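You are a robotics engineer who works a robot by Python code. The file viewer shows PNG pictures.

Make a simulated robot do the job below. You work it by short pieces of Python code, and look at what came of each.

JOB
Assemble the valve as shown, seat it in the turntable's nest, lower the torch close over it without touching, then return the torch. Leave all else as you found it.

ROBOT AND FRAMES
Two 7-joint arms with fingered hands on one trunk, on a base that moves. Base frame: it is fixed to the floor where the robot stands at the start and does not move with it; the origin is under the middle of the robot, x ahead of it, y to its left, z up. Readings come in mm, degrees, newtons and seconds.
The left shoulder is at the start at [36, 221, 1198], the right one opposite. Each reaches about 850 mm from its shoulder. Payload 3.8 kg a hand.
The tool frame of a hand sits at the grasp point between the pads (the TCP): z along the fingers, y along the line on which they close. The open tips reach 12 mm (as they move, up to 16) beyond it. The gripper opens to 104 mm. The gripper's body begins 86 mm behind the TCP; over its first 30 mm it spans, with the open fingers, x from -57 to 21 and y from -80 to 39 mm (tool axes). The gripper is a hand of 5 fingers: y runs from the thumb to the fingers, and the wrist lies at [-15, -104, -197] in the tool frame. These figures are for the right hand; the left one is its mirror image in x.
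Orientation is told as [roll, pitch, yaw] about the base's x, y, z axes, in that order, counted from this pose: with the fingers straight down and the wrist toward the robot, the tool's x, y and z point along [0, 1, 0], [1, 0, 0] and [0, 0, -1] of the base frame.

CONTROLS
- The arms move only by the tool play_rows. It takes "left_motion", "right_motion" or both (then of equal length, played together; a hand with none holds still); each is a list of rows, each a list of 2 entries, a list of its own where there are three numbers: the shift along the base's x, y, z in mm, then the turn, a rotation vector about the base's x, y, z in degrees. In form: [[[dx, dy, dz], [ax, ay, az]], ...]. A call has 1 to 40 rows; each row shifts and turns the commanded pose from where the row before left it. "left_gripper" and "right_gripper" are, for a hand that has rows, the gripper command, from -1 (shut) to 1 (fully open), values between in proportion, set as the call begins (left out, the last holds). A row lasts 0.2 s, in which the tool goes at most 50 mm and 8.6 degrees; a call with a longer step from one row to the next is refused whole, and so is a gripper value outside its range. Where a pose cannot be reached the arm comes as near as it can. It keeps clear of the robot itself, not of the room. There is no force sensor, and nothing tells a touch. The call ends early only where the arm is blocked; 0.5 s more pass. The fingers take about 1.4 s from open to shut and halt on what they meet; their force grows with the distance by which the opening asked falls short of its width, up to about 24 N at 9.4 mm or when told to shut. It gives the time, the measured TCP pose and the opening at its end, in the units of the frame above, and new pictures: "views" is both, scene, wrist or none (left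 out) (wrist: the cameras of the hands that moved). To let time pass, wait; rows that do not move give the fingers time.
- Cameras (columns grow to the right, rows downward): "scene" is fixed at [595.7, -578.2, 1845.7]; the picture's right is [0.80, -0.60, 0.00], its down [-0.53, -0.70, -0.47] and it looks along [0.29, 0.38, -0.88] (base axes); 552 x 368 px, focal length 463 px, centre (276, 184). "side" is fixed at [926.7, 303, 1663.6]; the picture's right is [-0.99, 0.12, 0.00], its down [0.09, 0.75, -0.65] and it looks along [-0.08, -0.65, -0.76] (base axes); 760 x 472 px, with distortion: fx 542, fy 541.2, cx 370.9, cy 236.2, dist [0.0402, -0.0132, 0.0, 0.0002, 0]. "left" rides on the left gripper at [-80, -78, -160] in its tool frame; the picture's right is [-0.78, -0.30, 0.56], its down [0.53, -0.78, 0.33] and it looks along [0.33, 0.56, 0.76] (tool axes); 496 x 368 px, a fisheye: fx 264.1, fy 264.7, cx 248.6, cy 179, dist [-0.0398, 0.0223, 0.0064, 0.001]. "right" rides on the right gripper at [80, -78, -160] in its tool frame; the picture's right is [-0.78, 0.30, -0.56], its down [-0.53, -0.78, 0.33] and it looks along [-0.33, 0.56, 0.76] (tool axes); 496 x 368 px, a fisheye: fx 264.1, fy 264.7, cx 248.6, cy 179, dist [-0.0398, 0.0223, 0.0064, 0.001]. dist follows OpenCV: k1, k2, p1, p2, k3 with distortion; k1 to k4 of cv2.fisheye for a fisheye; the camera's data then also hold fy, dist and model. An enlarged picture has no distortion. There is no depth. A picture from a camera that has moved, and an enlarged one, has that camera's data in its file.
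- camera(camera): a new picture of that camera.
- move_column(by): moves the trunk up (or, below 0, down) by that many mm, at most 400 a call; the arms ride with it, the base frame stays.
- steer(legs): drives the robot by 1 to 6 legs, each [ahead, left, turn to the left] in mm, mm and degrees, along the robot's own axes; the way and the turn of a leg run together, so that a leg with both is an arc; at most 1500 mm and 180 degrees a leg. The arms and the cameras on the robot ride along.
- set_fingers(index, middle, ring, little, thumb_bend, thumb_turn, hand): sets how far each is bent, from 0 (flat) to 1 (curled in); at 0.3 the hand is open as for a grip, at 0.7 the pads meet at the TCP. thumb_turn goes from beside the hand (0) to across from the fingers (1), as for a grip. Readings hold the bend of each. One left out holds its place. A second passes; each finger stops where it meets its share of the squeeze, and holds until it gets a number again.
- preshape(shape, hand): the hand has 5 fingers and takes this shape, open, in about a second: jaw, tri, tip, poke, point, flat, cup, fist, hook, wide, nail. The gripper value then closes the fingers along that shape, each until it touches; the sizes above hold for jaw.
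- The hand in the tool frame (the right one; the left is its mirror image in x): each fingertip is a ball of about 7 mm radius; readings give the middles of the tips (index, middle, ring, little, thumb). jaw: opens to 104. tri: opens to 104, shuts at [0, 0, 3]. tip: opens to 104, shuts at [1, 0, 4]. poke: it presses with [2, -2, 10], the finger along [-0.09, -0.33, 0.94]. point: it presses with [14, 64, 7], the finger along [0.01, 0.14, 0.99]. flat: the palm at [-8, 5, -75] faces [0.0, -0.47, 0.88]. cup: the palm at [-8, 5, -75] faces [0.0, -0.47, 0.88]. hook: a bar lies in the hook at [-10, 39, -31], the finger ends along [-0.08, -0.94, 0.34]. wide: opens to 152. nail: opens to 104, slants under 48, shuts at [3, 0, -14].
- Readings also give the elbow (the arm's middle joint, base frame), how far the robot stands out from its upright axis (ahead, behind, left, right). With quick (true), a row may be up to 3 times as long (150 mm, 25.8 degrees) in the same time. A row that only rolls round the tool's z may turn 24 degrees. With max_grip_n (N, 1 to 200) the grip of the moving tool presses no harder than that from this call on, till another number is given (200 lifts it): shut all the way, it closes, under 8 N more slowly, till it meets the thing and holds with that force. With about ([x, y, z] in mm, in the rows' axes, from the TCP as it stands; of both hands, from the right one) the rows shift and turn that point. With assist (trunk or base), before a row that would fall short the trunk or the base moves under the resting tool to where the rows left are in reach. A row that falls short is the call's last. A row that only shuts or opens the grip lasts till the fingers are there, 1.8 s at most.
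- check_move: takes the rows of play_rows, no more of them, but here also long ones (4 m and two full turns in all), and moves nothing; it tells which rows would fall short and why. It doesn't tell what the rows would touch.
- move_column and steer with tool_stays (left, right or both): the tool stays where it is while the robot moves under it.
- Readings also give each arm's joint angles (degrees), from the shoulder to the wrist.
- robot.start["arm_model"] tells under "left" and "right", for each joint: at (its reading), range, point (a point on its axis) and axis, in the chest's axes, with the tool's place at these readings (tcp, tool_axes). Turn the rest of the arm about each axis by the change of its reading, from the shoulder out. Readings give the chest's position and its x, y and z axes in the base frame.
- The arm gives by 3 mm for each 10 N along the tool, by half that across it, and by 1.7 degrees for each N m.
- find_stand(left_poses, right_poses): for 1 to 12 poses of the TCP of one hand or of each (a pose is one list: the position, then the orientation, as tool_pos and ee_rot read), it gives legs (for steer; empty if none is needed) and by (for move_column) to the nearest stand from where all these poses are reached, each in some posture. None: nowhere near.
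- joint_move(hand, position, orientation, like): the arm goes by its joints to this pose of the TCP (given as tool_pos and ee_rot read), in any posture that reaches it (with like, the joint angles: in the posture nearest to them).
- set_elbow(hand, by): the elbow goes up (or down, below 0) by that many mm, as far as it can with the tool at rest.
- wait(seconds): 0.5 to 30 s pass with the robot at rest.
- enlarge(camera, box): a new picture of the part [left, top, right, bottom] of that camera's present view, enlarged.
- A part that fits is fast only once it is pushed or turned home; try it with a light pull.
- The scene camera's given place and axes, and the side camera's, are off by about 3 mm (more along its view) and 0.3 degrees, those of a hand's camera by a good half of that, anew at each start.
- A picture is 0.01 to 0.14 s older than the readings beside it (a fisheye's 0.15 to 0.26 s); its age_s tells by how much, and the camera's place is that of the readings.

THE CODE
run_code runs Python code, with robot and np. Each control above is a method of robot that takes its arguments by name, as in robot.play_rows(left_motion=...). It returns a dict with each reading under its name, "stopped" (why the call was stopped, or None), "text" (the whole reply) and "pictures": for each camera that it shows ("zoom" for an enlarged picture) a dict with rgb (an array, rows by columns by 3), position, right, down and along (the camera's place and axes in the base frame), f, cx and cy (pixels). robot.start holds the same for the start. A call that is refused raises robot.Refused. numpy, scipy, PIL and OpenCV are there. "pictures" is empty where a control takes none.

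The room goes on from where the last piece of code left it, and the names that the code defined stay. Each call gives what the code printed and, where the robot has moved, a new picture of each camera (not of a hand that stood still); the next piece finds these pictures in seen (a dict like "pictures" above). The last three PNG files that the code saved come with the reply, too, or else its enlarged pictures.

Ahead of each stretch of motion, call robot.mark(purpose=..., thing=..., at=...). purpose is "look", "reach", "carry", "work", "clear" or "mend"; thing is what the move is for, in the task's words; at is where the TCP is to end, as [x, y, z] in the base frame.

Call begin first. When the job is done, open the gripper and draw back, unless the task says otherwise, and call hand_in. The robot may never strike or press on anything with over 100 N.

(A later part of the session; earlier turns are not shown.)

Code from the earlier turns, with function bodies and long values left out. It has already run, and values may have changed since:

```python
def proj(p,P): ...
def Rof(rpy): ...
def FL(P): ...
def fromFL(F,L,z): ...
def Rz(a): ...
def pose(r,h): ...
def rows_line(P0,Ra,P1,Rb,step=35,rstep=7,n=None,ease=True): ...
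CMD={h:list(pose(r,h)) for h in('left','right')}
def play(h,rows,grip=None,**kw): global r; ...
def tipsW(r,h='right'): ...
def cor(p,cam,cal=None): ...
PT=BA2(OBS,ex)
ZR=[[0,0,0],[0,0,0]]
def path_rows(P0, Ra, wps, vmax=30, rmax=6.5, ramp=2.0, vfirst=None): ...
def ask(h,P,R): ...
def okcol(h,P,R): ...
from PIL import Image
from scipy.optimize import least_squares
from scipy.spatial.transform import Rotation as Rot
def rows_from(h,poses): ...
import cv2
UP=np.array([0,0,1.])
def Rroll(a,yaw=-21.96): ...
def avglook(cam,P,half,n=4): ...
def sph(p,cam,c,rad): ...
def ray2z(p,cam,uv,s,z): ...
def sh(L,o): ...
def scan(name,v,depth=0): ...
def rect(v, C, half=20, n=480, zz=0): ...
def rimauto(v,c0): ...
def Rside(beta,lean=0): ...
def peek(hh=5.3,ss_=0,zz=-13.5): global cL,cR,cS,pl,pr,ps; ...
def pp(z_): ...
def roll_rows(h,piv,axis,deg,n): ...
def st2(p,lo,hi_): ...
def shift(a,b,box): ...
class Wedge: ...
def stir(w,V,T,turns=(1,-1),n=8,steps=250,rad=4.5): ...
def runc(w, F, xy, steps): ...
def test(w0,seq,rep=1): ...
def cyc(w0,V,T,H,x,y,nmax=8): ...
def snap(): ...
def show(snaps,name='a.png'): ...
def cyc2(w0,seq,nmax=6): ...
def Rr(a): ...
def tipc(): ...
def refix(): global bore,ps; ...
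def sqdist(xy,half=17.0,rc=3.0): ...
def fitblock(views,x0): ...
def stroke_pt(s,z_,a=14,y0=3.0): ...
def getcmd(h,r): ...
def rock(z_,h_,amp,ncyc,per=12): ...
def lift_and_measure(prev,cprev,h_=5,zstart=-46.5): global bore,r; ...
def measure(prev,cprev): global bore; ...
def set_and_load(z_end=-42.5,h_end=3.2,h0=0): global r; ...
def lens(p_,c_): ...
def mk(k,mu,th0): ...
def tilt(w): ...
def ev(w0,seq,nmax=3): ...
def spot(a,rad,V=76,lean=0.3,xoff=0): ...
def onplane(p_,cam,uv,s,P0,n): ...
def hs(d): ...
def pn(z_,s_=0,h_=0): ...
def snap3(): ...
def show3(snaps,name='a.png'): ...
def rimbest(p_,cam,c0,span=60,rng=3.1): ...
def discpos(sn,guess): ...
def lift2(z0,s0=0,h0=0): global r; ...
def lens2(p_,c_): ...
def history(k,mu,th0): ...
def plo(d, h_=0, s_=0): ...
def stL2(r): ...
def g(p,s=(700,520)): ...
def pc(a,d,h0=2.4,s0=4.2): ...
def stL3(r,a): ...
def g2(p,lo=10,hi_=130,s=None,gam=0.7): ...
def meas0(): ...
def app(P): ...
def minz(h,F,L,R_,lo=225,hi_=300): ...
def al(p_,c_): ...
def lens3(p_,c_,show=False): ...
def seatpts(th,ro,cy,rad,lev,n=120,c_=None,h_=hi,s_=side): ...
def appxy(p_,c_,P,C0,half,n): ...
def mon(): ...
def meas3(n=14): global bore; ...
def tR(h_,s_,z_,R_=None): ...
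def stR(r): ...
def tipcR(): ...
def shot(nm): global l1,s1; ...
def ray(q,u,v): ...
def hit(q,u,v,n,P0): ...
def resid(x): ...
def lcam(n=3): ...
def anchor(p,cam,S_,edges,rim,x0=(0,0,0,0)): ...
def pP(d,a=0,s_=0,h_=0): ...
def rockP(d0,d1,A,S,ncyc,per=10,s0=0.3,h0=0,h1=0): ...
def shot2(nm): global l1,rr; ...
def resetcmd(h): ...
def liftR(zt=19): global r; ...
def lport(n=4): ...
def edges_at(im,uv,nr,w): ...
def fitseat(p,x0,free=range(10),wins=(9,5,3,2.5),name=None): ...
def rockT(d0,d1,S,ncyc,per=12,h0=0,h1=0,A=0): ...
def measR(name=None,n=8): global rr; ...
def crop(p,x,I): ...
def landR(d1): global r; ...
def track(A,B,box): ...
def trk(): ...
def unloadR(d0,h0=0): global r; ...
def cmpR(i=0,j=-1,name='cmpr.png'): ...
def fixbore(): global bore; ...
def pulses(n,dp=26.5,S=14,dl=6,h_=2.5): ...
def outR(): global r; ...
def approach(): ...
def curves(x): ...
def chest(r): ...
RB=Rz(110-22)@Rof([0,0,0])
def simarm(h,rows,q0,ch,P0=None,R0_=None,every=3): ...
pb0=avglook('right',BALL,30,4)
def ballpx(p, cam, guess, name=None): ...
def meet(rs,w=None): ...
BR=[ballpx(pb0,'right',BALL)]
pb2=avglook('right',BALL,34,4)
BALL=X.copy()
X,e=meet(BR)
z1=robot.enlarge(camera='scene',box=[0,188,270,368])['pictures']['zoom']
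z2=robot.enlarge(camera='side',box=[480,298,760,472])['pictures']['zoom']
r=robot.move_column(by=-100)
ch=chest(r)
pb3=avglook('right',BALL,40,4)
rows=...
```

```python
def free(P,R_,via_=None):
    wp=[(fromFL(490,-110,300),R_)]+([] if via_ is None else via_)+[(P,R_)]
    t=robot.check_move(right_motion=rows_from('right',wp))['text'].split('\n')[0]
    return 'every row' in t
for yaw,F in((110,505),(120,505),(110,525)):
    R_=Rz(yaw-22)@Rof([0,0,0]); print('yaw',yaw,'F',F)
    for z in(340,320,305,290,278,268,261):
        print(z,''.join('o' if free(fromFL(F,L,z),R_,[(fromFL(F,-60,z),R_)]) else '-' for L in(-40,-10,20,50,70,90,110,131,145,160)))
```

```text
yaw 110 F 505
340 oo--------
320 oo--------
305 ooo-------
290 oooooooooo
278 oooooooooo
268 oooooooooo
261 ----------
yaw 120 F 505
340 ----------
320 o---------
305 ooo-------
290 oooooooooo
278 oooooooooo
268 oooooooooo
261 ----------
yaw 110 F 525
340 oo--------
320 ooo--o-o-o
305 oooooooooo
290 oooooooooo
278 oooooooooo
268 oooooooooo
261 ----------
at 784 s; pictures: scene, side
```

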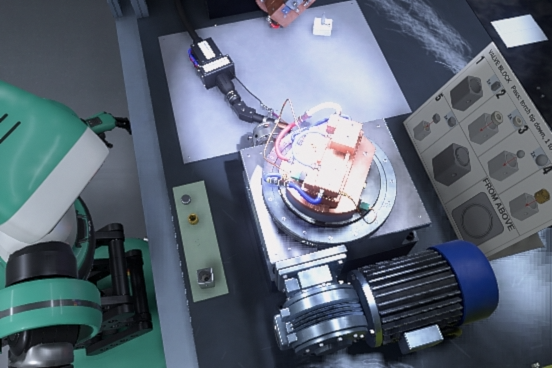

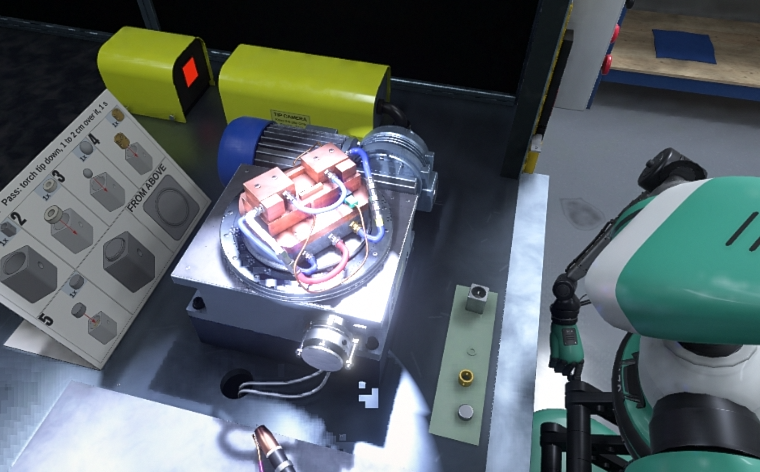

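```python
robot.mark(purpose='mend',thing='steel ball on the robot base',at=[float(v) for v in BALL+UP*30])
r=robot.preshape(shape='wide',hand='right'); print(r['right_fingertips'],r['right_bend'],r['right_finger_gap'])
RB=Rz(110-22)@Rof([0,0,0])
for z in(305,295,285,275,268):
    print(z,''.join('o' if free(fromFL(507,L,z),RB,[(fromFL(507,-60,z),RB)]) else '-' for L in(-40,-10,20,50,70,90,110,131,145,160)))
for z in(265,263,262,261,260,259,258):
    print(z,free(fromFL(503,129,z),RB,[(fromFL(507,-60,285),RB),(fromFL(503,129,285),RB)]))
```

```text
[[5.5, 81.1, -14.2], [-10.7, 78.3, -10.0], [-29.7, 76.8, -12.7], [-46.7, 69.0, -28.7], [-2.1, -82.0, -13.3]] [0.15, 0.2, 0.18, 0.13, 0.0, 1.0] 148.4
305 ooo-------
295 oooooooooo
285 oooooooooo
275 oooooooooo
268 oooooooooo
265 True
263 True
262 False
261 False
260 False
259 False
258 False
at 785 s; pictures: scene, right, side
```

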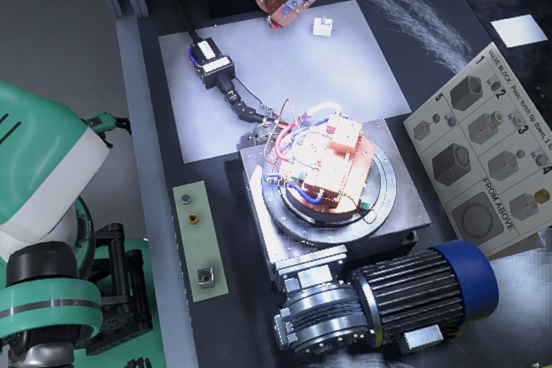

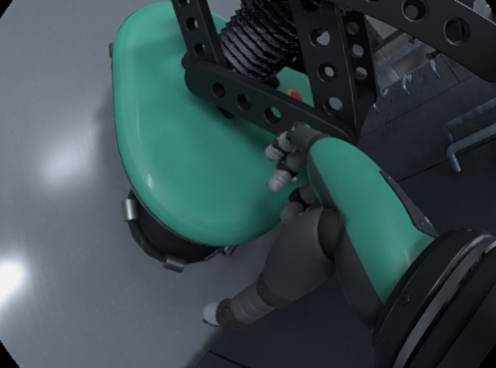

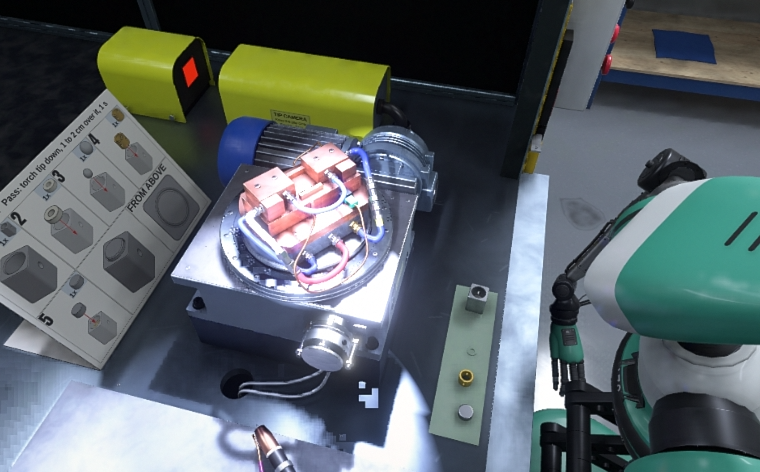

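```python
CMD['right'][1]=RB.copy() if np.degrees(Rot.from_matrix(RB@CMD['right'][1].T).magnitude())<0.0 else CMD['right'][1]
wps=[(fromFL(485,-115,330),RB),(fromFL(505,-70,292),RB),(fromFL(507,0,289),RB)]
rows=path_rows(*CMD['right'],wps,vmax=24)
t=robot.check_move(right_motion=rows)['text'].split('\n')[0]; print(t)
if 'every row' in t:
    r=play('right',rows,grip=1); print(FL(r['right_elbow']),r['right_bend'])
    pb4=avglook('right',BALL,50,4); Image.fromarray(g2(pb4,0,200,1.5)).save('b4.png')
```

```text
every row is in reach
t 787.8 stop None | cmd [ 470.21 -189.6   289.  ] [ 0.  0. 88.] | read [ 470.4 -190.6  284.5] [0.3, 0.1, 88.0] gap 152.0
 tips [[5.7, 82.6, -14.2], [-10.6, 83.4, -13.1], [-27.1, 83.5, -17.0], [-44.6, 77.4, -37.1], [0.9, -83.5, -16.1]] q [6.6, 34.0, -41.7, 73.6, 75.6, -47.0, -115.3]
[ 382.5  -194.26  743.4 ] [0.14, 0.16, 0.13, 0.0, 0.0, 1.0]
at 788 s; pictures: scene, right, side, b4.png
```

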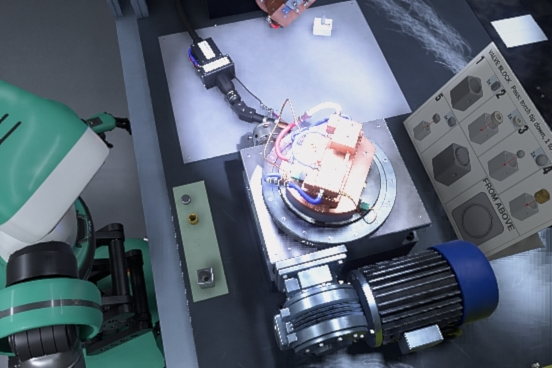

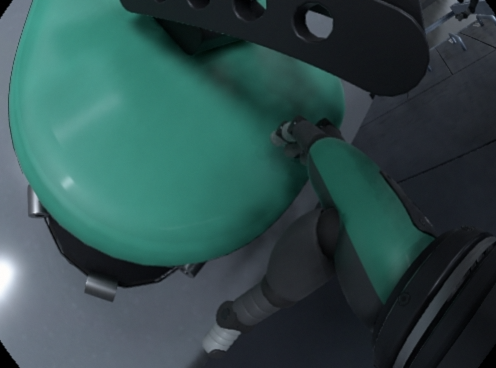

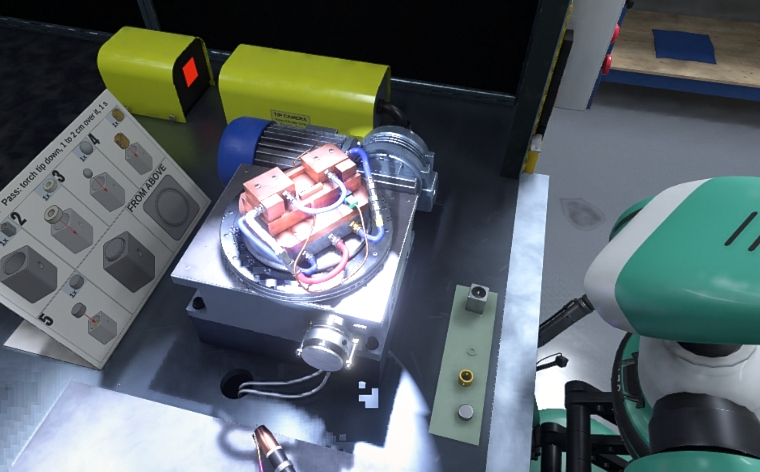

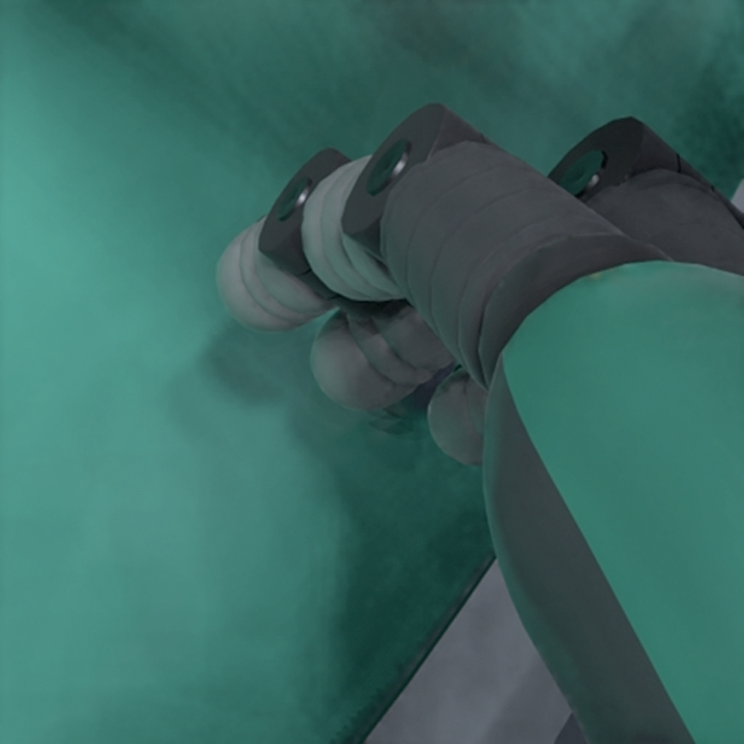

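```python
rows=rows_line(*CMD['right'],fromFL(506,72,290),RB,step=22)
t=robot.check_move(right_motion=rows)['text'].split('\n')[0]; print(t)
if 'every row' in t:
    r=play('right',rows); print(FL(r['right_elbow']),FL(r['right_tool_pos']))
    pb5=avglook('right',BALL,36,4)
    try:
        BR.append(ballpx(pb5,'right',BALL,'b5.png')); X,e=meet(BR); print(X,FL(X),e,BR[-1][3],np.linalg.norm(X-BR[-1][0]))
    except Exception as e_: print(e_); Image.fromarray(g2(pb5,0,200,1.5)).save('b5.png')
```

```text
every row is in reach
t 789.2 stop None | cmd [ 496.21 -122.45  290.  ] [ 0.  0. 88.] | read [ 497.3 -121.9  288.1] [0.3, 0.1, 88.0] gap 152.0
 tips [[5.7, 82.6, -14.2], [-10.6, 83.4, -13.1], [-27.1, 83.5, -17.0], [-44.6, 77.4, -37.1], [0.9, -83.5, -16.1]] q [8.5, 27.7, -46.0, 74.8, 65.8, -45.3, -104.6]
[ 385.45 -166.54  726.9 ] [506.8   72.91 288.1 ]
[506.09 -80.24 285.01] [499.38 114.84 285.01] [0.97, 1.75, 1.36] 268.52892362884927 221.10174069579853
at 789 s; pictures: scene, right, side, b5.png
```

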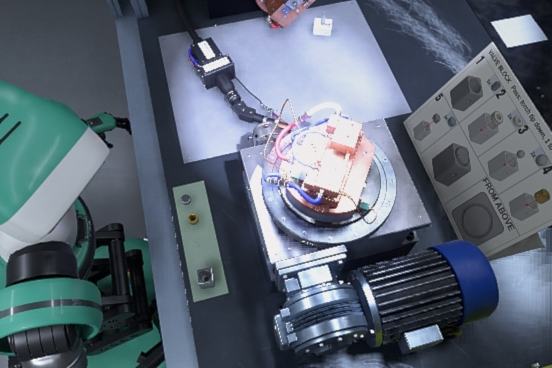

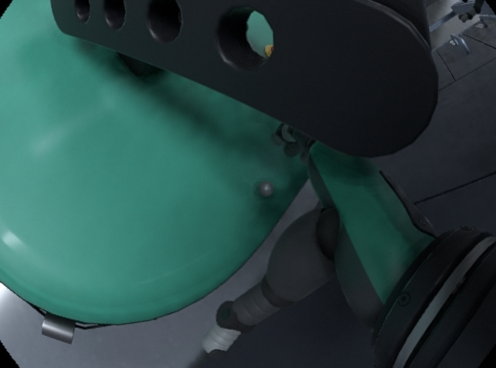

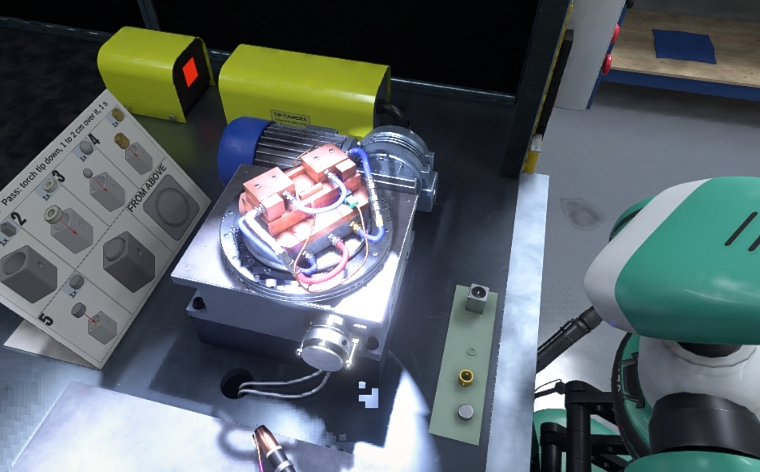

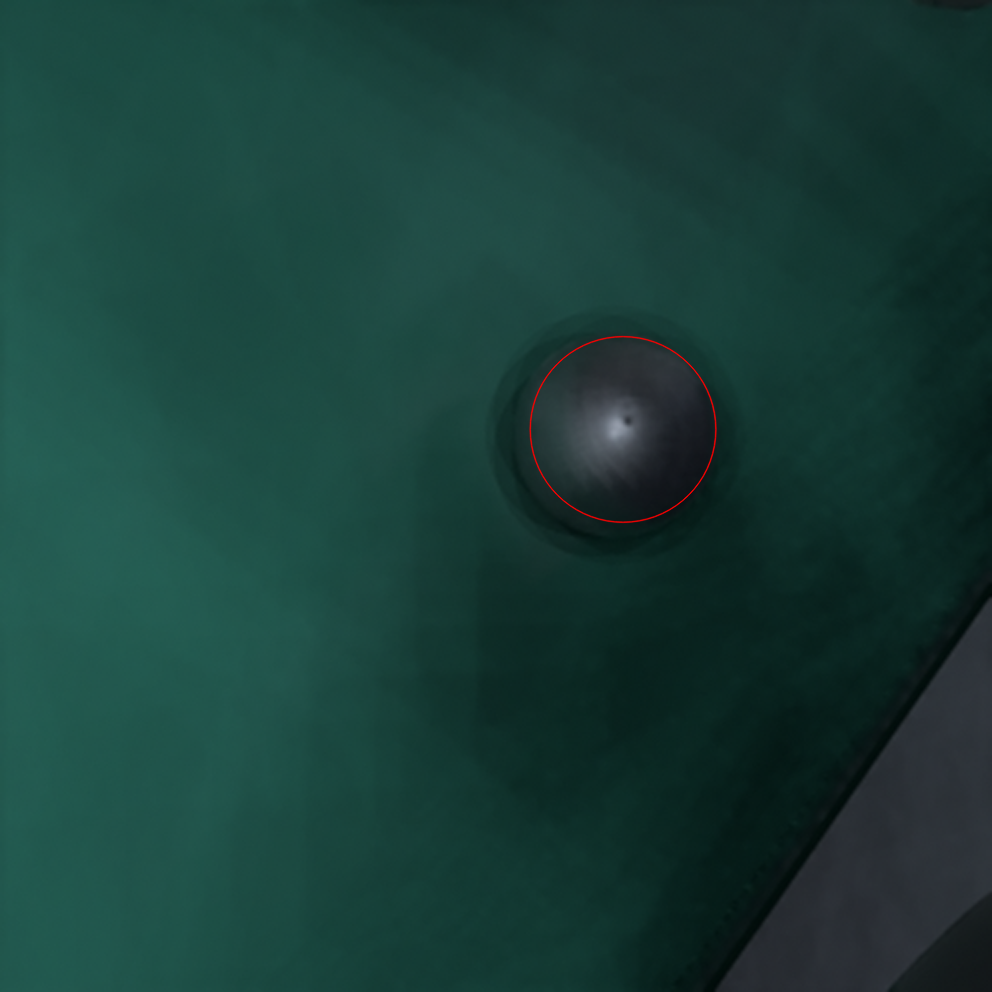

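```python
from scipy.ndimage import map_coordinates
def balledge(p,cam,u,v,rp,name=None,wins=(5,3,2)):
    im=cv2.GaussianBlur(np.log(p['rgb'].astype(np.float32)+8),(0,0),0.8); q=cor(p,cam); z=np.array([u,v,rp],float)
    for w in wins:
        pts=[]; ws=[]
        for a in np.radians(np.arange(0,360,4)):
            d=np.array([np.cos(a),np.sin(a)]); s=np.arange(-w-1,w+1.01,0.25); P=z[:2]+(z[2]+s)[:,None]*d
            pr=np.stack([map_coordinates(im[...,c],[P[:,1],P[:,0]],order=1) for c in range(3)],1); g_=np.linalg.norm(pr[8:]-pr[:-8],axis=1); k=np.argmax(g_)
            pts.append(P[k+4]); ws.append(min(1,g_[k]/0.12))
        pts=np.array(pts); ws=np.array(ws)
        z=least_squares(lambda z:(np.hypot(*(pts-z[:2]).T)-z[2])*ws,z,loss='cauchy',f_scale=0.4).x
    if name:
        I=g2(p,0,110,3).copy(); cv2.circle(I,(int((z[0]*3+1)*16),int((z[1]*3+1)*16)),int(z[2]*3*16),(255,0,0),1,cv2.LINE_AA,4)
        for P in pts: cv2.circle(I,(int(P[0]*3+1),int(P[1]*3+1)),1,(255,255,0),-1)
        x0,y0=int(z[0]*3),int(z[1]*3); Image.fromarray(I[max(0,y0-400):y0+400,max(0,x0-400):x0+400]).save(name)
    o,d=ray(q,z[0]+0.5,z[1]+0.5); ca=d@q['along']/np.linalg.norm(q['along'])
    return o,d,z[2],7*q['f']/z[2]/ca**1.5*np.sqrt(1+(z[2]/q['f'])**2)
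BR[-1]=balledge(pb5,'right',307.5,218,50.2,'b5e.png',wins=(3,2))
o,d,rp,D=BR[-1]; print(rp,D,FL(o),FL(o+d*D)); X,e=meet(BR); print(FL(X),e,np.linalg.norm(X-o))
for z in(250,255,260,265,270,280): print(z,[np.round(FL(o+d*(z-o[2])/d[2])[:2],1) for o,d,*_ in BR])
```

```text
50.7421642243326 246.88988705464274 [456.38 -28.57 447.71] [502.97 131.69 265.77]
[499.72 115.82 283.1 ] [0.9, 1.68, 1.32] 223.2098144997176
250 [array([505.3, 132.8]), array([506.5, 132.8]), array([507. , 145.6])]
255 [array([504.5, 130.4]), array([505.6, 130. ]), array([505.7, 141.2])]
260 [array([503.7, 128. ]), array([504.7, 127.2]), array([504.5, 136.8])]
265 [array([502.9, 125.5]), array([503.8, 124.4]), array([503.2, 132.4])]
270 [array([502.1, 123.1]), array([502.9, 121.6]), array([501.9, 128. ])]
280 [array([500.5, 118.3]), array([501.2, 116. ]), array([499.3, 119.2])]
at 789 s; pictures: b5e.png
```

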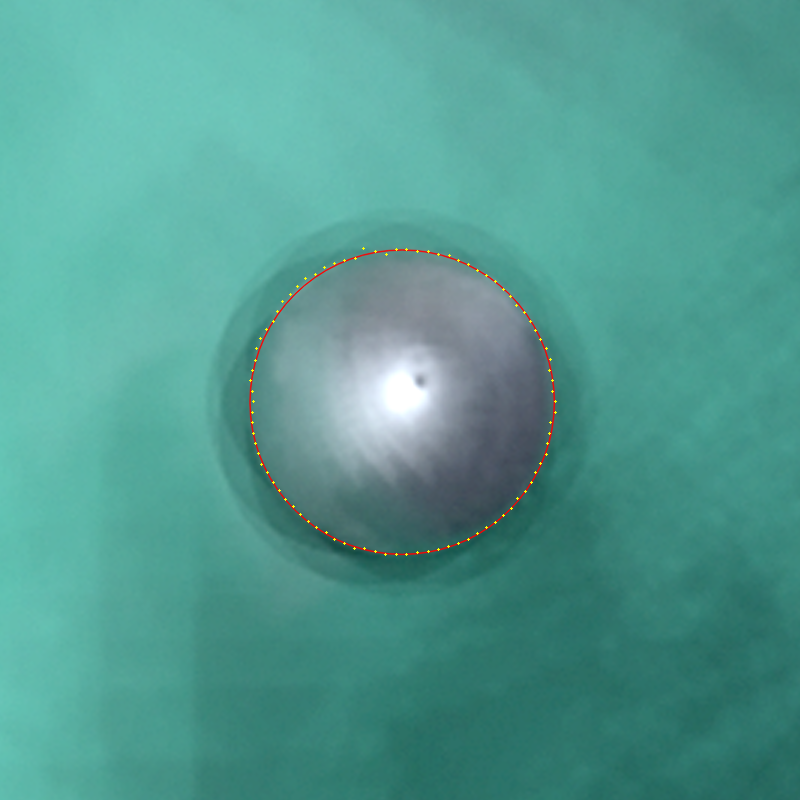

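```python
print(PT)
import glob,os
cands=[]
for k,v in list(globals().items()):
    if isinstance(v,dict) and 'rgb' in v and 'position' in v and 'f' in v: cands.append((k,v))
    elif isinstance(v,dict):
        for k2,v2 in v.items():
            if isinstance(v2,dict) and 'rgb' in v2 and 'position' in v2 and 'f' in v2: cands.append((k+'.'+str(k2),v2))
print(len(cands))
Pb=np.array(PT['ball']) if 'ball' in PT else None
for k,v in cands:
    try:
        u,w=proj(v,Pb)[0]; H,W=v['rgb'].shape[:2]; D=np.linalg.norm(Pb-v['position'])
        if 0<u<W and 0<w<H and 7*v['f']/D>14: print(k,round(u),round(w),round(D),round(7*v['f']/D,1),np.round(v['position']))
    except Exception as e: pass
fs=sorted(glob.glob('/workdir/runs/start0/*')); print(len(fs),fs[:60])
```

```text
, 'A_fa': array([1033.99, -270.44, 1134.4 ]), 'B_na': array([ 952.23, -321.23, 1130.34]), 'B_nf': array([ 929.13, -284.45, 1129.98]), 'B_ff': array([ 881.45, -314.34, 1129.69]), 'B_fa': array([ 904.93, -351.89, 1129.9 ]), 's1': array([1013.83, -261.38, 1136.04]), 's2': array([ 990.23, -276.3 , 1135.76]), 's3': array([ 929.03, -314.4 , 1132.07]), 's4': array([ 905.24, -329.34, 1131.96]), 'r1_iA': array([ 958.71, -257.47, 1117.41]), 'r1_oA': array([ 955.71, -252.71, 1116.78]), 'r1_iB': array([ 926.46, -277.93, 1117.59]), 'r1_oB': array([ 922.88, -272.94, 1117.27]), 'ttip': array([1059.8 ,  -48.86,  834.04]), 'ttL': array([ 860.31, -103.32,  802.89]), 'screw1': array([ 682.68, -115.83,  859.34]), 'f_i': array([ 734.96, -153.6 ,  836.71]), 'f_m': array([ 724.9 , -167.56,  836.87]), 'f_t': array([ 685.99, -128.93,  837.56]), 'b1': array([966.29, 232.59, 867.05]), 'b2': array([1047.41,  220.78,  867.21]), 'b3': array([997.62, 343.99, 865.17]), 'b4': array([1048.76,  336.29,  865.28])}
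410
zb_scene 225 19 1113 21.4 [ 596. -578. 1846.]
zb_right 128 167 504 16.0 [ 329. -355. 1136.]
zp_side1 465 128 1014 29.5 [ 927.  303. 1664.]
zp_scene1 255 284 1113 21.4 [ 596. -578. 1846.]
q2 89 381 219 47.8 [ 645. -130. 1021.]
zc_r2 413 492 509 17.7 [ 323.   40. 1110.]
zc_r3b 343 319 334 27.8 [ 667.  -38. 1112.]
h1s 500 128 1014 29.4 [ 927.  303. 1664.]
h1r 421 451 240 39.3 [ 691.  -36. 1001.]
h1c 248 350 1113 21.4 [ 596. -578. 1846.]
h2s 538 68 1014 35.4 [ 927.  303. 1664.]
h3s 538 68 1014 35.4 [ 927.  303. 1664.]
h4s 538 68 1014 35.4 [ 927.  303. 1664.]
s5 538 59 1014 35.4 [ 927.  303. 1664.]
h6s 542 51 1014 35.2 [ 927.  303. 1664.]
h7s 542 51 1014 35.2 [ 927.  303. 1664.]
h8s 542 51 1014 35.2 [ 927.  303. 1664.]
h9s 538 78 1014 35.4 [ 927.  303. 1664.]
h9r 483 469 230 44.6 [703. -32. 983.]
h10r 484 469 230 44.6 [703. -32. 983.]
q1 509 351 1014 35.3 [ 927.  303. 1664.]
g1 50 420 1014 15.4 [ 927.  303. 1664.]
n1s 433 350 1014 17.7 [ 927.  303. 1664.]
n1r 99 320 215 27.2 [ 648. -104. 1010.]
n1l 309 316 449 17.7 [ 620.  202. 1041.]
n3s 485 333 1014 27.6 [ 927.  303. 1664.]
n3r 67 286 166 46.8 [ 620. -108.  951.]
n3l 370 314 449 24.0 [ 620.  202. 1041.]
n4s 485 333 1014 27.6 [ 927.  303. 1664.]
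n4r 66 289 162 48.0 [ 621. -108.  946.]
n4l 369 315 449 24.0 [ 619.  202. 1041.]
n5s 499 346 1014 31.4 [ 927.  303. 1664.]
n5r 43 297 162 52.9 [ 623. -108.  947.]
n5l 376 305 449 28.9 [ 620.  202. 1041.]
n6s 499 346 1014 31.4 [ 927.  303. 1664.]
n6r 39 310 162 53.3 [ 621. -108.  946.]
n6l 375 306 449 28.9 [ 620.  202. 1041.]
n7r 7 318 171 50.6 [ 622. -108.  956.]
n7l 400 318 449 28.9 [ 620.  202. 1041.]
n7s 519 379 1014 35.3 [ 927.  303. 1664.]
G.zb_scene 225 19 1113 21.4 [ 596. -578. 1846.]
G.zb_right 128 167 504 16.0 [ 329. -355. 1136.]
G.zp_side1 465 128 1014 29.5 [ 927.  303. 1664.]
G.zp_scene1 255 284 1113 21.4 [ 596. -578. 1846.]
G.q2 89 381 219 47.8 [ 645. -130. 1021.]
G.zc_r2 413 492 509 17.7 [ 323.   40. 1110.]
G.zc_r3b 343 319 334 27.8 [ 667.  -38. 1112.]
G.h1s 500 128 1014 29.4 [ 927.  303. 1664.]
G.h1r 421 451 240 39.3 [ 691.  -36. 1001.]
G.h1c 248 350 1113 21.4 [ 596. -578. 1846.]
G.h2s 538 68 1014 35.4 [ 927.  303. 1664.]
G.h3s 538 68 1014 35.4 [ 927.  303. 1664.]
G.h4s 538 68 1014 35.4 [ 927.  303. 1664.]
G.s5 538 59 1014 35.4 [ 927.  303. 1664.]
G.h6s 542 51 1014 35.2 [ 927.  303. 1664.]
G.h7s 542 51 1014 35.2 [ 927.  303. 1664.]
G.h8s 542 51 1014 35.2 [ 927.  303. 1664.]
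G.h9s 538 78 1014 35.4 [ 927.  303. 1664.]
G.h9r 483 469 230 44.6 [703. -32. 983.]
G.h10r 484 469 230 44.6 [703. -32. 983.]
G.q1 509 351 1014 35.3 [ 927.  303. 1664.]
G.g1 50 420 1014 15.4 [ 927.  303. 1664.]
G.n1s 433 350 1014 17.7 [ 927.  303. 1664.]
G.n1r 99 320 215 27.2 [ 648. -104. 1010.]
G.n1l 309 316 449 17.7 [ 620.  202. 1041.]
G.n3s 485 333 1014 27.6 [ 927.  303. 1664.]
G.n3r 67 286 166 46.8 [ 620. -108.  951.]
G.n3l 370 314 449 24.0 [ 620.  202. 1041.]
G.n4s 485 333 1014 27.6 [ 927.  303. 1664.]
G.n4r 66 289 162 48.0 [ 621. -108.  946.]
G.n4l 369 315 449 24.0 [ 619.  202. 1041.]
G.n5s 499 346 1014 31.4 [ 927.  303. 1664.]
G.n5r 43 297 162 52.9 [ 623. -108.  947.]
G.n5l 376 305 449 28.9 [ 620.  202. 1041.]
G.n6s 499 346 1014 31.4 [ 927.  303. 1664.]
G.n6r 39 310 162 53.3 [ 621. -108.  946.]
G.n6l 375 306 449 28.9 [ 620.  202. 1041.]
G.n7r 7 318 171 50.6 [ 622. -108.  956.]
G.n7l 400 318 449 28.9 [ 620.  202. 1041.]
G.n7s 519 379 1014 35.3 [ 927.  303. 1664.]
G.ps 208 24 1113 26.8 [ 596. -578. 1846.]
G.ps2 235 51 1113 22.3 [ 596. -578. 1846.]
G.pa 222 2 1113 46.6 [ 596. -578. 1846.]
G.q1c 251 78 1113 16.7 [ 596. -578. 1846.]
G.q3c 239 22 1113 24.3 [ 596. -578. 1846.]
G.q5l 302 494 448 28.0 [ 620.  200. 1041.]
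G.v1 372 446 1014 25.2 [ 927.  303. 1664.]
G.v2 372 446 1014 25.2 [ 927.  303. 1664.]
G.wa 30 146 167 77.7 [664. -31. 885.]
G.wb 29 146 167 77.6 [664. -31. 885.]
G.pd 361 452 1014 19.6 [ 927.  303. 1664.]
G.ps_old 242 43 1113 22.3 [ 596. -578. 1846.]
G.pr_old 273 31 337 38.4 [ 542. -346. 1073.]
G.pr0 269 26 338 38.3 [ 538. -341. 1075.]
G.ns_ 241 69 1113 35.7 [ 596. -578. 1846.]
ps 208 24 1113 26.8 [ 596. -578. 1846.]
ps2 235 51 1113 22.3 [ 596. -578. 1846.]
pa 222 2 1113 46.6 [ 596. -578. 1846.]
q1c 251 78 1113 16.7 [ 596. -578. 1846.]
q3c 239 22 1113 24.3 [ 596. -578. 1846.]
q5l 302 494 448 28.0 [ 620.  200. 1041.]
v1 372 446 1014 25.2 [ 927.  303. 1664.]
wa 30 146 167 77.7 [664. -31. 885.]
wb 29 146 167 77.6 [664. -31. 885.]
pd 361 452 1014 19.6 [ 927.  303. 1664.]
ps_old 242 43 1113 22.3 [ 596. -578. 1846.]
pr_old 273 31 337 38.4 [ 542. -346. 1073.]
pr0 269 26 338 38.3 [ 538. -341. 1075.]
sA.s 227 42 1113 26.8 [ 596. -578. 1846.]
sB.s 227 42 1113 26.8 [ 596. -578. 1846.]
sC.s 227 42 1113 26.8 [ 596. -578. 1846.]
sD.s 227 42 1113 26.8 [ 596. -578. 1846.]
sE.s 227 42 1113 26.8 [ 596. -578. 1846.]
sF.s 227 42 1113 26.8 [ 596. -578. 1846.]
ns_ 241 69 1113 35.7 [ 596. -578. 1846.]
sG.s 227 42 1113 26.8 [ 596. -578. 1846.]
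sH.s 227 42 1113 26.8 [ 596. -578. 1846.]
sI.s 227 42 1113 26.8 [ 596. -578. 1846.]
sJ.s 227 42 1113 26.8 [ 596. -578. 1846.]
sn.s 227 42 1113 26.8 [ 596. -578. 1846.]
70 ['/workdir/runs/start0/a.png', '/workdir/runs/start0/a1.png', '/workdir/runs/start0/a2.png', '/workdir/runs/start0/a3.png', '/workdir/runs/start0/b.png', '/workdir/runs/start0/b0.png', '/workdir/runs/start0/b1.png', '/workdir/runs/start0/b2.png', '/workdir/runs/start0/b3.png', '/workdir/runs/start0/b4.png', '/workdir/runs/start0/b5.png', '/workdir/runs/start0/b5e.png', '/workdir/runs/start0/ball_left.png', '/workdir/runs/start0/ball_right.png', '/workdir/runs/start0/ball_scene.png', '/workdir/runs/start0/ball_side.png', '/workdir/runs/start0/ballv.png', '/workdir/runs/start0/c.png', '/workdir/runs/start0/card.png', '/workdir/runs/start0/card1.png', '/workdir/runs/start0/card2.png', '/workdir/runs/start0/cmp.png', '/workdir/runs/start0/cmpl.png', '/workdir/runs/start0/cmpr.png', '/workdir/runs/start0/d1.png', '/workdir/runs/start0/d2.png', '/workdir/runs/start0/d_a.png', '/workdir/runs/start0/d_b.png', '/workdir/runs/start0/d_c.png', '/workdir/runs/start0/d_r.png', '/workdir/runs/start0/d_s.png', '/workdir/runs/start0/f1.png', '/workdir/runs/start0/f2.png', '/workdir/runs/start0/fit.png', '/workdir/runs/start0/fit2.png', '/workdir/runs/start0/fit3.png', '/workdir/runs/start0/hold0.png', '/workdir/runs/start0/hold1.png', '/workdir/runs/start0/hold2.png', '/workdir/runs/start0/k1.png', '/workdir/runs/start0/k2.png', '/workdir/runs/start0/l1.png', '/workdir/runs/start0/l2.png', '/workdir/runs/start0/l3.png', '/workdir/runs/start0/m1.png', '/workdir/runs/start0/m2.png', '/workdir/runs/start0/m3.png', '/workdir/runs/start0/now.json', '/workdir/runs/start0/old1.png', '/workdir/runs/start0/old2.png', '/workdir/runs/start0/old3.png',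 '/workdir/runs/start0/old4.png', '/workdir/runs/start0/old5.png', '/workdir/runs/start0/p0.png', '/workdir/runs/start0/p1.png', '/workdir/runs/start0/p2.png', '/workdir/runs/start0/p3.png', '/workdir/runs/start0/p4.png', '/workdir/runs/start0/p5.png', '/workdir/runs/start0/p6.png']
at 789 s; pictures: none, as the robot has not moved
```

```python
print(Pb)
for k,cam in(('zp_side1','side'),('h1s','side'),('h2s','side'),('zp_scene1','scene'),('h1r','right'),('q2','right')):
    p=globals()[k]; q=cor(p,cam); u,v=proj(q,Pb)[0]; D=np.linalg.norm(Pb-q['position'])
    o,d,rp,Dz=balledge(p,cam,u-0.5,v-0.5,7*q['f']/D,'e_'+k+'.png' if k in('h2s','h1r') else None,wins=(5,3,2))
    print(k,round(rp,2),'dia',round(14*D/Dz,2),'miss',round(np.linalg.norm(np.cross(Pb-o,d)),2))
for p,g_ in((pb0,0),(pb2,1)):
    q=cor(p,'right'); u,v=proj(q,BR[g_][0]+BR[g_][1]*700)[0]
    b=balledge(p,'right',u-0.5,v-0.5,BR[g_][2]+0.6,wins=(2,1.5)); BR[g_]=b; print(b[2],b[3],FL(b[0]+b[1]*b[3]))
print(meet(BR),FL(meet(BR)[0]))
```

```text
[ 670.64 -179.39  809.43]
zp_side1 30.43 dia 13.75 miss 0.18
h1s 30.79 dia 13.94 miss 0.15
h2s 37.5 dia 14.09 miss 0.11
zp_scene1 21.81 dia 13.66 miss 0.09
h1r 39.06 dia 12.62 miss 0.7
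q2 47.05 dia 11.74 miss 0.2
14.541574115256955 931.8677668339716 [512.03 152.96 208.06]
17.3305938678692 752.4867054618161 [510.16 143.96 229.98]
(array([506.67, -79.62, 283.32]), [0.9, 1.71, 1.33]) [499.68 115.63 283.32]
at 789 s; pictures: e_h2s.png, e_h1r.png
```

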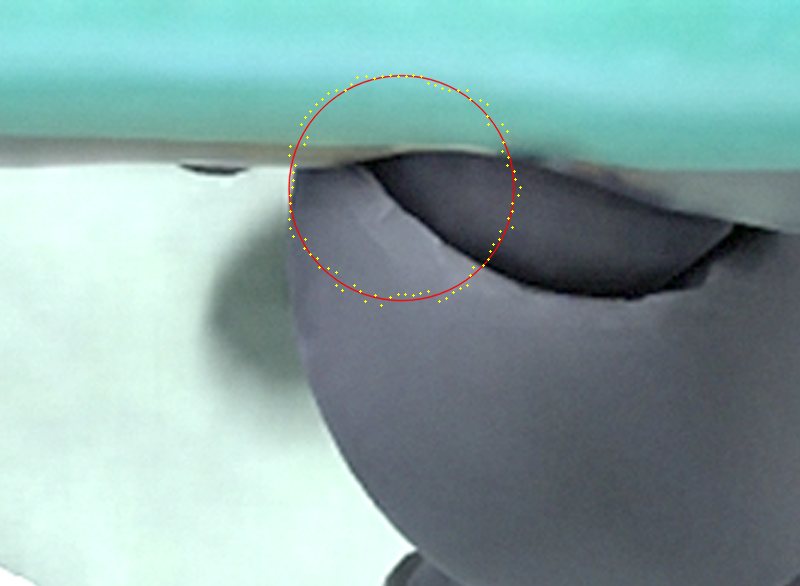

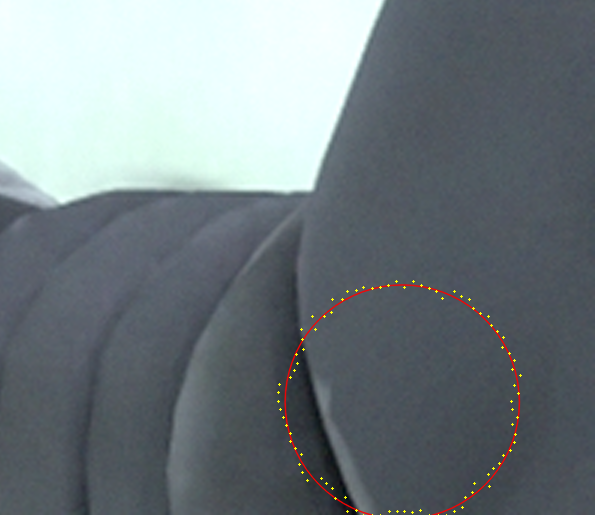

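```python
ims=[]
for k,cam in(('zp_side1','side'),('zp_scene1','scene'),('q2','right'),('zc_r2','right'),('zc_r3b','right'),('zb_right','right'),('n1r','right'),('n3r','right')):
    p=globals()[k]; q=cor(p,cam); u,v=proj(q,Pb)[0]; D=np.linalg.norm(Pb-q['position']); rp=7*q['f']/D
    s=150/(rp*1.2); M=np.array([[s,0,200-s*(u-0.5)],[0,s,200-s*(v-0.5)]]); I=cv2.warpAffine(p['rgb'],M,(400,400),flags=cv2.INTER_CUBIC)
    for rad,col in((7,(255,0,0)),(6.35,(0,0,255))):
        uv=(proj(q,sph(p,cam,Pb,rad))-[u,v])*s+200; cv2.polylines(I,[(uv*16).astype(np.int32)],False,col,1,cv2.LINE_AA,4)
    cv2.putText(I,k,(5,20),0,0.7,(255,255,0),2); ims.append(I)
Image.fromarray(np.vstack([np.hstack(ims[:4]),np.hstack(ims[4:])])).save('e_all.png')
print(pb5['cx'],pb5['cy'],pb5['f'],pb5['rgb'].shape)
```

```text
189.0 150.5 1781.1 (496, 496, 3)
at 789 s; pictures: e_all.png
```

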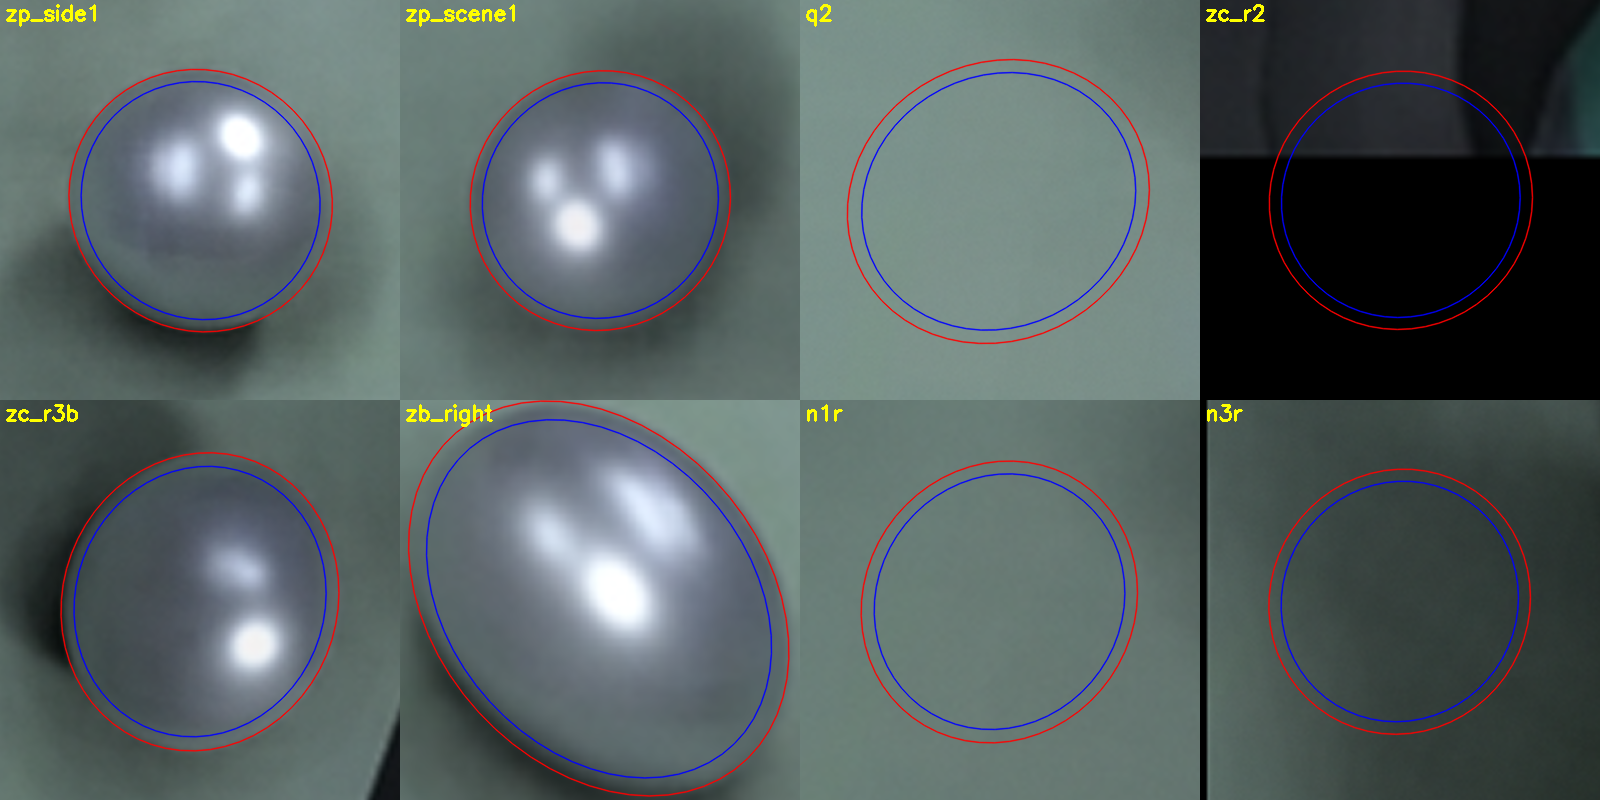

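```python
o,d,rp,D=BR[-1]; BALL=o+d*D
def intool(X,r,h='right'): P_,R_=pose(r,h); return R_.T@(X-P_)
bt=intool(BALL,r); print('ball in tool',bt)
WANT=np.array([-2.5,1.0,5.0])
BC=CMD['right'][0]+CMD['right'][1]@bt; print('ball in cmd frame',FL(BC))
tgt=BC-RB@WANT+UP*15; print(FL(tgt))
rows=rows_line(*CMD['right'],tgt,RB,step=18)
t=robot.check_move(right_motion=rows)['text'].split('\n')[0]; print(t)
def seeball(name):
    global pb6
    P_,R_=pose(r,'right'); g_=P_+R_@(CMD['right'][1].T@(BC-CMD['right'][0]))
    pb6=avglook('right',g_,34,6); q=cor(pb6,'right'); u,v=proj(q,g_)[0]; rp=7*q['f']/np.linalg.norm(g_-q['position'])
    o,d,rp,D=balledge(pb6,'right',u-0.5,v-0.5,rp,name,wins=(14,10,6,4,3,2)); bt=intool(o+d*D,r)
    print('ball in tool',bt,'cmd frame',FL(CMD['right'][0]+CMD['right'][1]@bt),'read frame',FL(o+d*D)); return bt
if 'every row' in t:
    r=play('right',rows); print(FL(r['right_elbow']),FL(r['right_tool_pos']))
    bt=seeball('b6.png')
```

```text
ball in tool [-16.58  56.59  22.14]
ball in cmd frame [502.26 130.85 267.86]
[500.26 129.06 287.86]
every row is in reach
t 790.5 stop None | cmd [512.22 -67.38 287.86] [ 0.  0. 88.] | read [513.9 -66.7 284.7] [0.3, 0.1, 88.0] gap 152.0
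 tips [[5.7, 82.6, -14.2], [-10.6, 83.4, -13.1], [-27.1, 83.5, -17.0], [-44.6, 77.4, -37.1], [0.9, -83.5, -16.1]] q [10.0, 21.1, -49.1, 72.3, 58.6, -43.9, -98.2]
[ 388.29 -132.4   713.1 ] [501.56 130.32 284.7 ]
ball in tool [ 0.53 -2.1  13.3 ] cmd frame [500.48 126.9  274.56] read frame [501.72 128.12 271.41]
at 791 s; pictures: scene, right, side, b6.png
```

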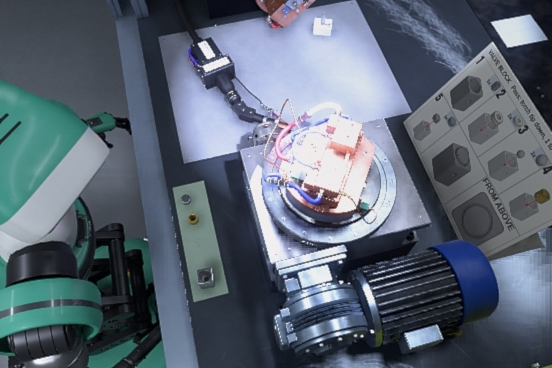

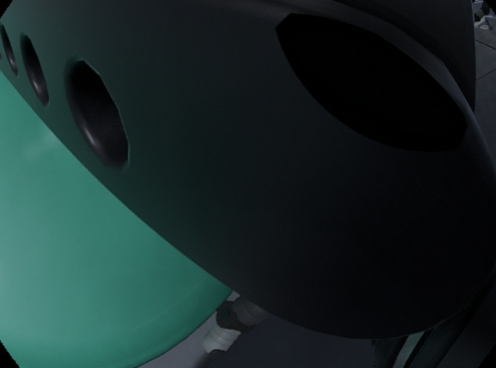

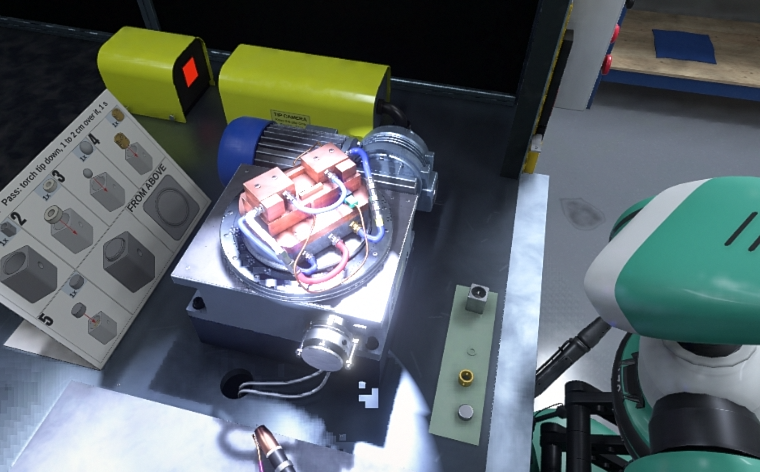

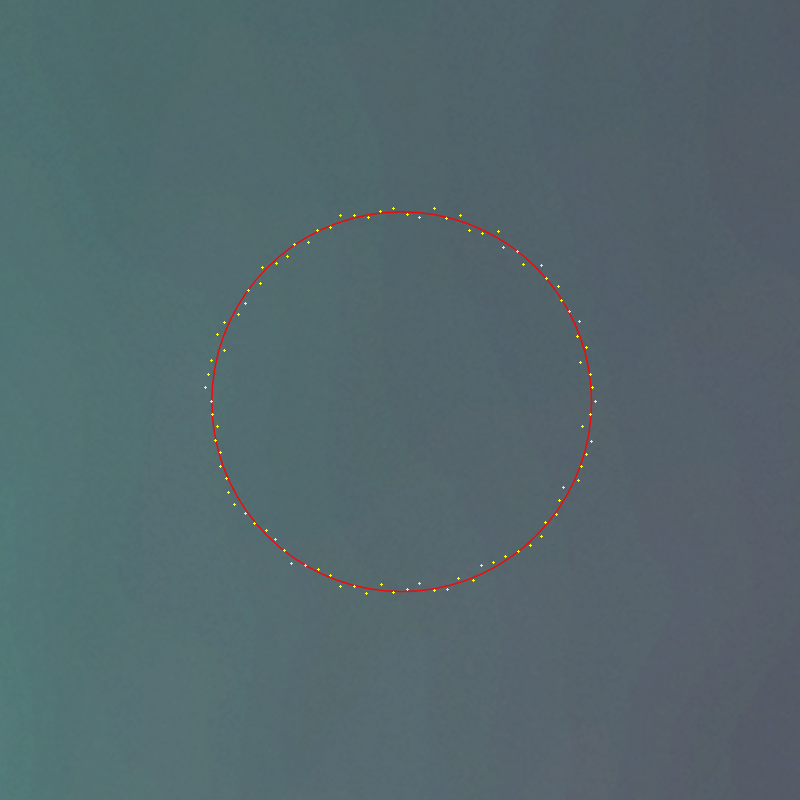

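```python
def camL(P_,R_):
    return dict(position=P_+R_@np.array([-80,-78,-160.]),right=R_@np.array([-0.78,-0.30,0.56]),down=R_@np.array([0.53,-0.78,0.33]),along=R_@np.array([0.33,0.56,0.76]),f=264.1,fy=264.7,cx=248.6,cy=179,dist=[-0.0398,0.0223,0.0064,0.001],model='fisheye')
for (F,L,z,a,yaw) in((500,520,320,-45,-22),(500,500,320,-55,-30),(490,480,320,-60,-45),(480,470,330,-65,-55),(480,470,320,-50,-60),(470,480,310,-45,-70)):
    R_=Rroll(a,yaw); P_=fromFL(F,L,z); c=camL(P_,R_); cp=FL(c['position']); b=FL(BALL); f=(300-cp[1])/(b[1]-cp[1])
    print((F,L,z,a,yaw),'cam',np.round(cp),'at L300',np.round(cp+f*(b-cp)),'px',np.round(proj(c,BALL)[0]),'dir tool',np.round(R_.T@(BALL-c['position'])/np.linalg.norm(BALL-c['position']),2),'wrist',np.round(FL(P_+R_@[15,-104,-197])),'|',ask('left',P_,R_)[:110])
```

```text
(500, 520, 320, -45, -22) cam [422. 577. 490.] at L300 [472. 300. 350.] px [455. 185.] dir tool [-0.31  0.16  0.94] wrist [396. 670. 449.] | every row is in reach
(500, 500, 320, -55, -30) cam [435. 595. 477.] at L300 [478. 300. 343.] px [410. 187.] dir tool [-0.16  0.26  0.95] wrist [421. 683. 421.] | left hand would fall short: row 1 (row 1: the arm is stretched; short by 16.0 mm and 4.0 degrees; the last pos
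(490, 480, 320, -60, -45) cam [457. 601. 469.] at L300 [486. 300. 339.] px [361. 158.] dir tool [-0.06  0.44  0.9 ] wrist [464. 685. 406.] | left hand would fall short: row 1 (row 1: the arm is stretched; short by 27.0 mm and 8.0 degrees; the last pos
(480, 470, 330, -65, -55) cam [475. 606. 470.] at L300 [493. 300. 338.] px [320. 147.] dir tool [0.05 0.54 0.84] wrist [494. 682. 400.] | left hand would fall short: row 1 (row 1: the arm is stretched; short by 32.0 mm and 10.0 degrees; the last po
(480, 470, 320, -50, -60) cam [462. 574. 484.] at L300 [488. 300. 349.] px [334. 108.] dir tool [-0.08  0.62  0.78] wrist [497. 661. 435.] | every row is in reach
(470, 480, 310, -45, -70) cam [460. 576. 480.] at L300 [487. 300. 347.] px [309.  77.] dir tool [-0.07  0.73  0.68] wrist [512. 658. 439.] | every row is in reach
at 791 s; pictures: scene, side
```

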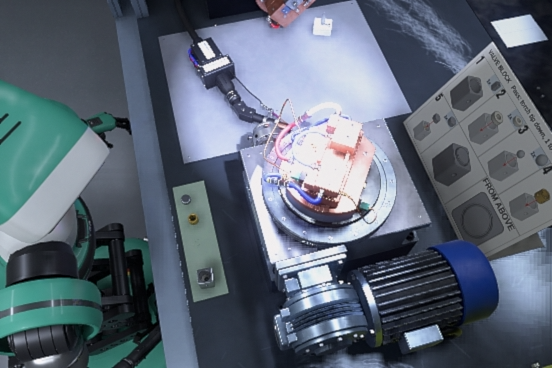

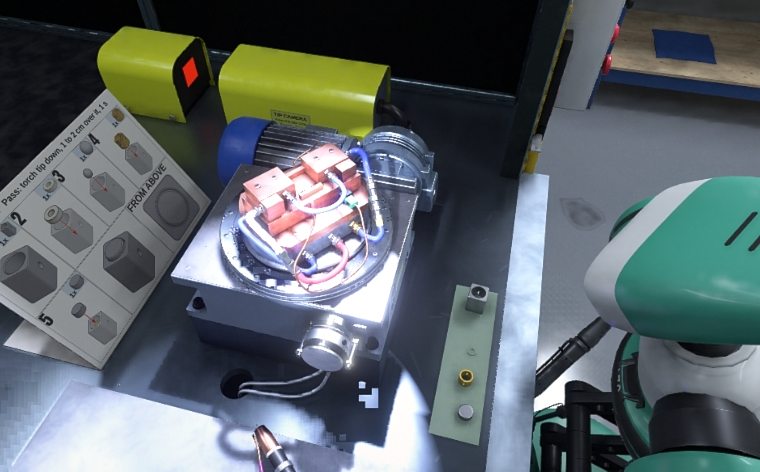

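```python
tgt=BC-RB@np.array([-2.5,1.0,4.5]); print(FL(tgt))
robot.mark(purpose='mend',thing='steel ball on the robot base',at=[float(v) for v in tgt])
rows=rows_line(*CMD['right'],tgt,RB,n=3)
t=robot.check_move(right_motion=rows)['text'].split('\n')[0]; print(t)
if 'every row' in t:
    r=play('right',rows); print(FL(r['right_tool_pos']))
    r=play('right',[ZR],grip=float(2*46/152-1),max_grip_n=5); print(FL(r['right_tool_pos']),r['right_bend'])
    print(np.round([FL(t_) for t_ in tipsW(r)],1))
```

```text
[500.26 129.06 272.36]
every row is in reach
t 791.5 stop None | cmd [512.22 -67.38 272.36] [ 0.  0. 88.] | read [513.  -67.6 269.5] [0.2, 0.1, 88.0] gap 152.0
 tips [[5.7, 82.6, -14.2], [-10.6, 83.4, -13.1], [-27.1, 83.5, -17.0], [-44.6, 77.4, -37.1], [0.9, -83.5, -16.1]] q [11.3, 18.9, -49.2, 66.8, 60.9, -42.5, -102.2]
[501.06 129.15 269.5 ]
t 794.0 stop None | cmd [512.22 -67.38 272.36] [ 0.  0. 88.] | read [513.7 -68.4 271.6] [0.3, -0.3, 88.0] gap 45.2
 tips [[5.5, 28.5, 4.3], [-11.6, 30.0, 3.6], [-27.2, 30.3, -0.2], [-43.0, 31.9, -12.4], [0.6, -30.0, 3.4]] q [11.1, 19.1, -49.1, 67.4, 61.0, -42.7, -102.0]
[502.01 128.67 271.6 ] [0.53, 0.53, 0.52, 0.52, 0.53, 1.0]
[[487.1 153.6 267.5]
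 [502.6 160.8 268.1]
 [517.2 166.4 271.8]
 [531.6 173.3 283.9]
 [511.7 100.3 268. ]]
at 794 s; pictures: scene, right, side
```

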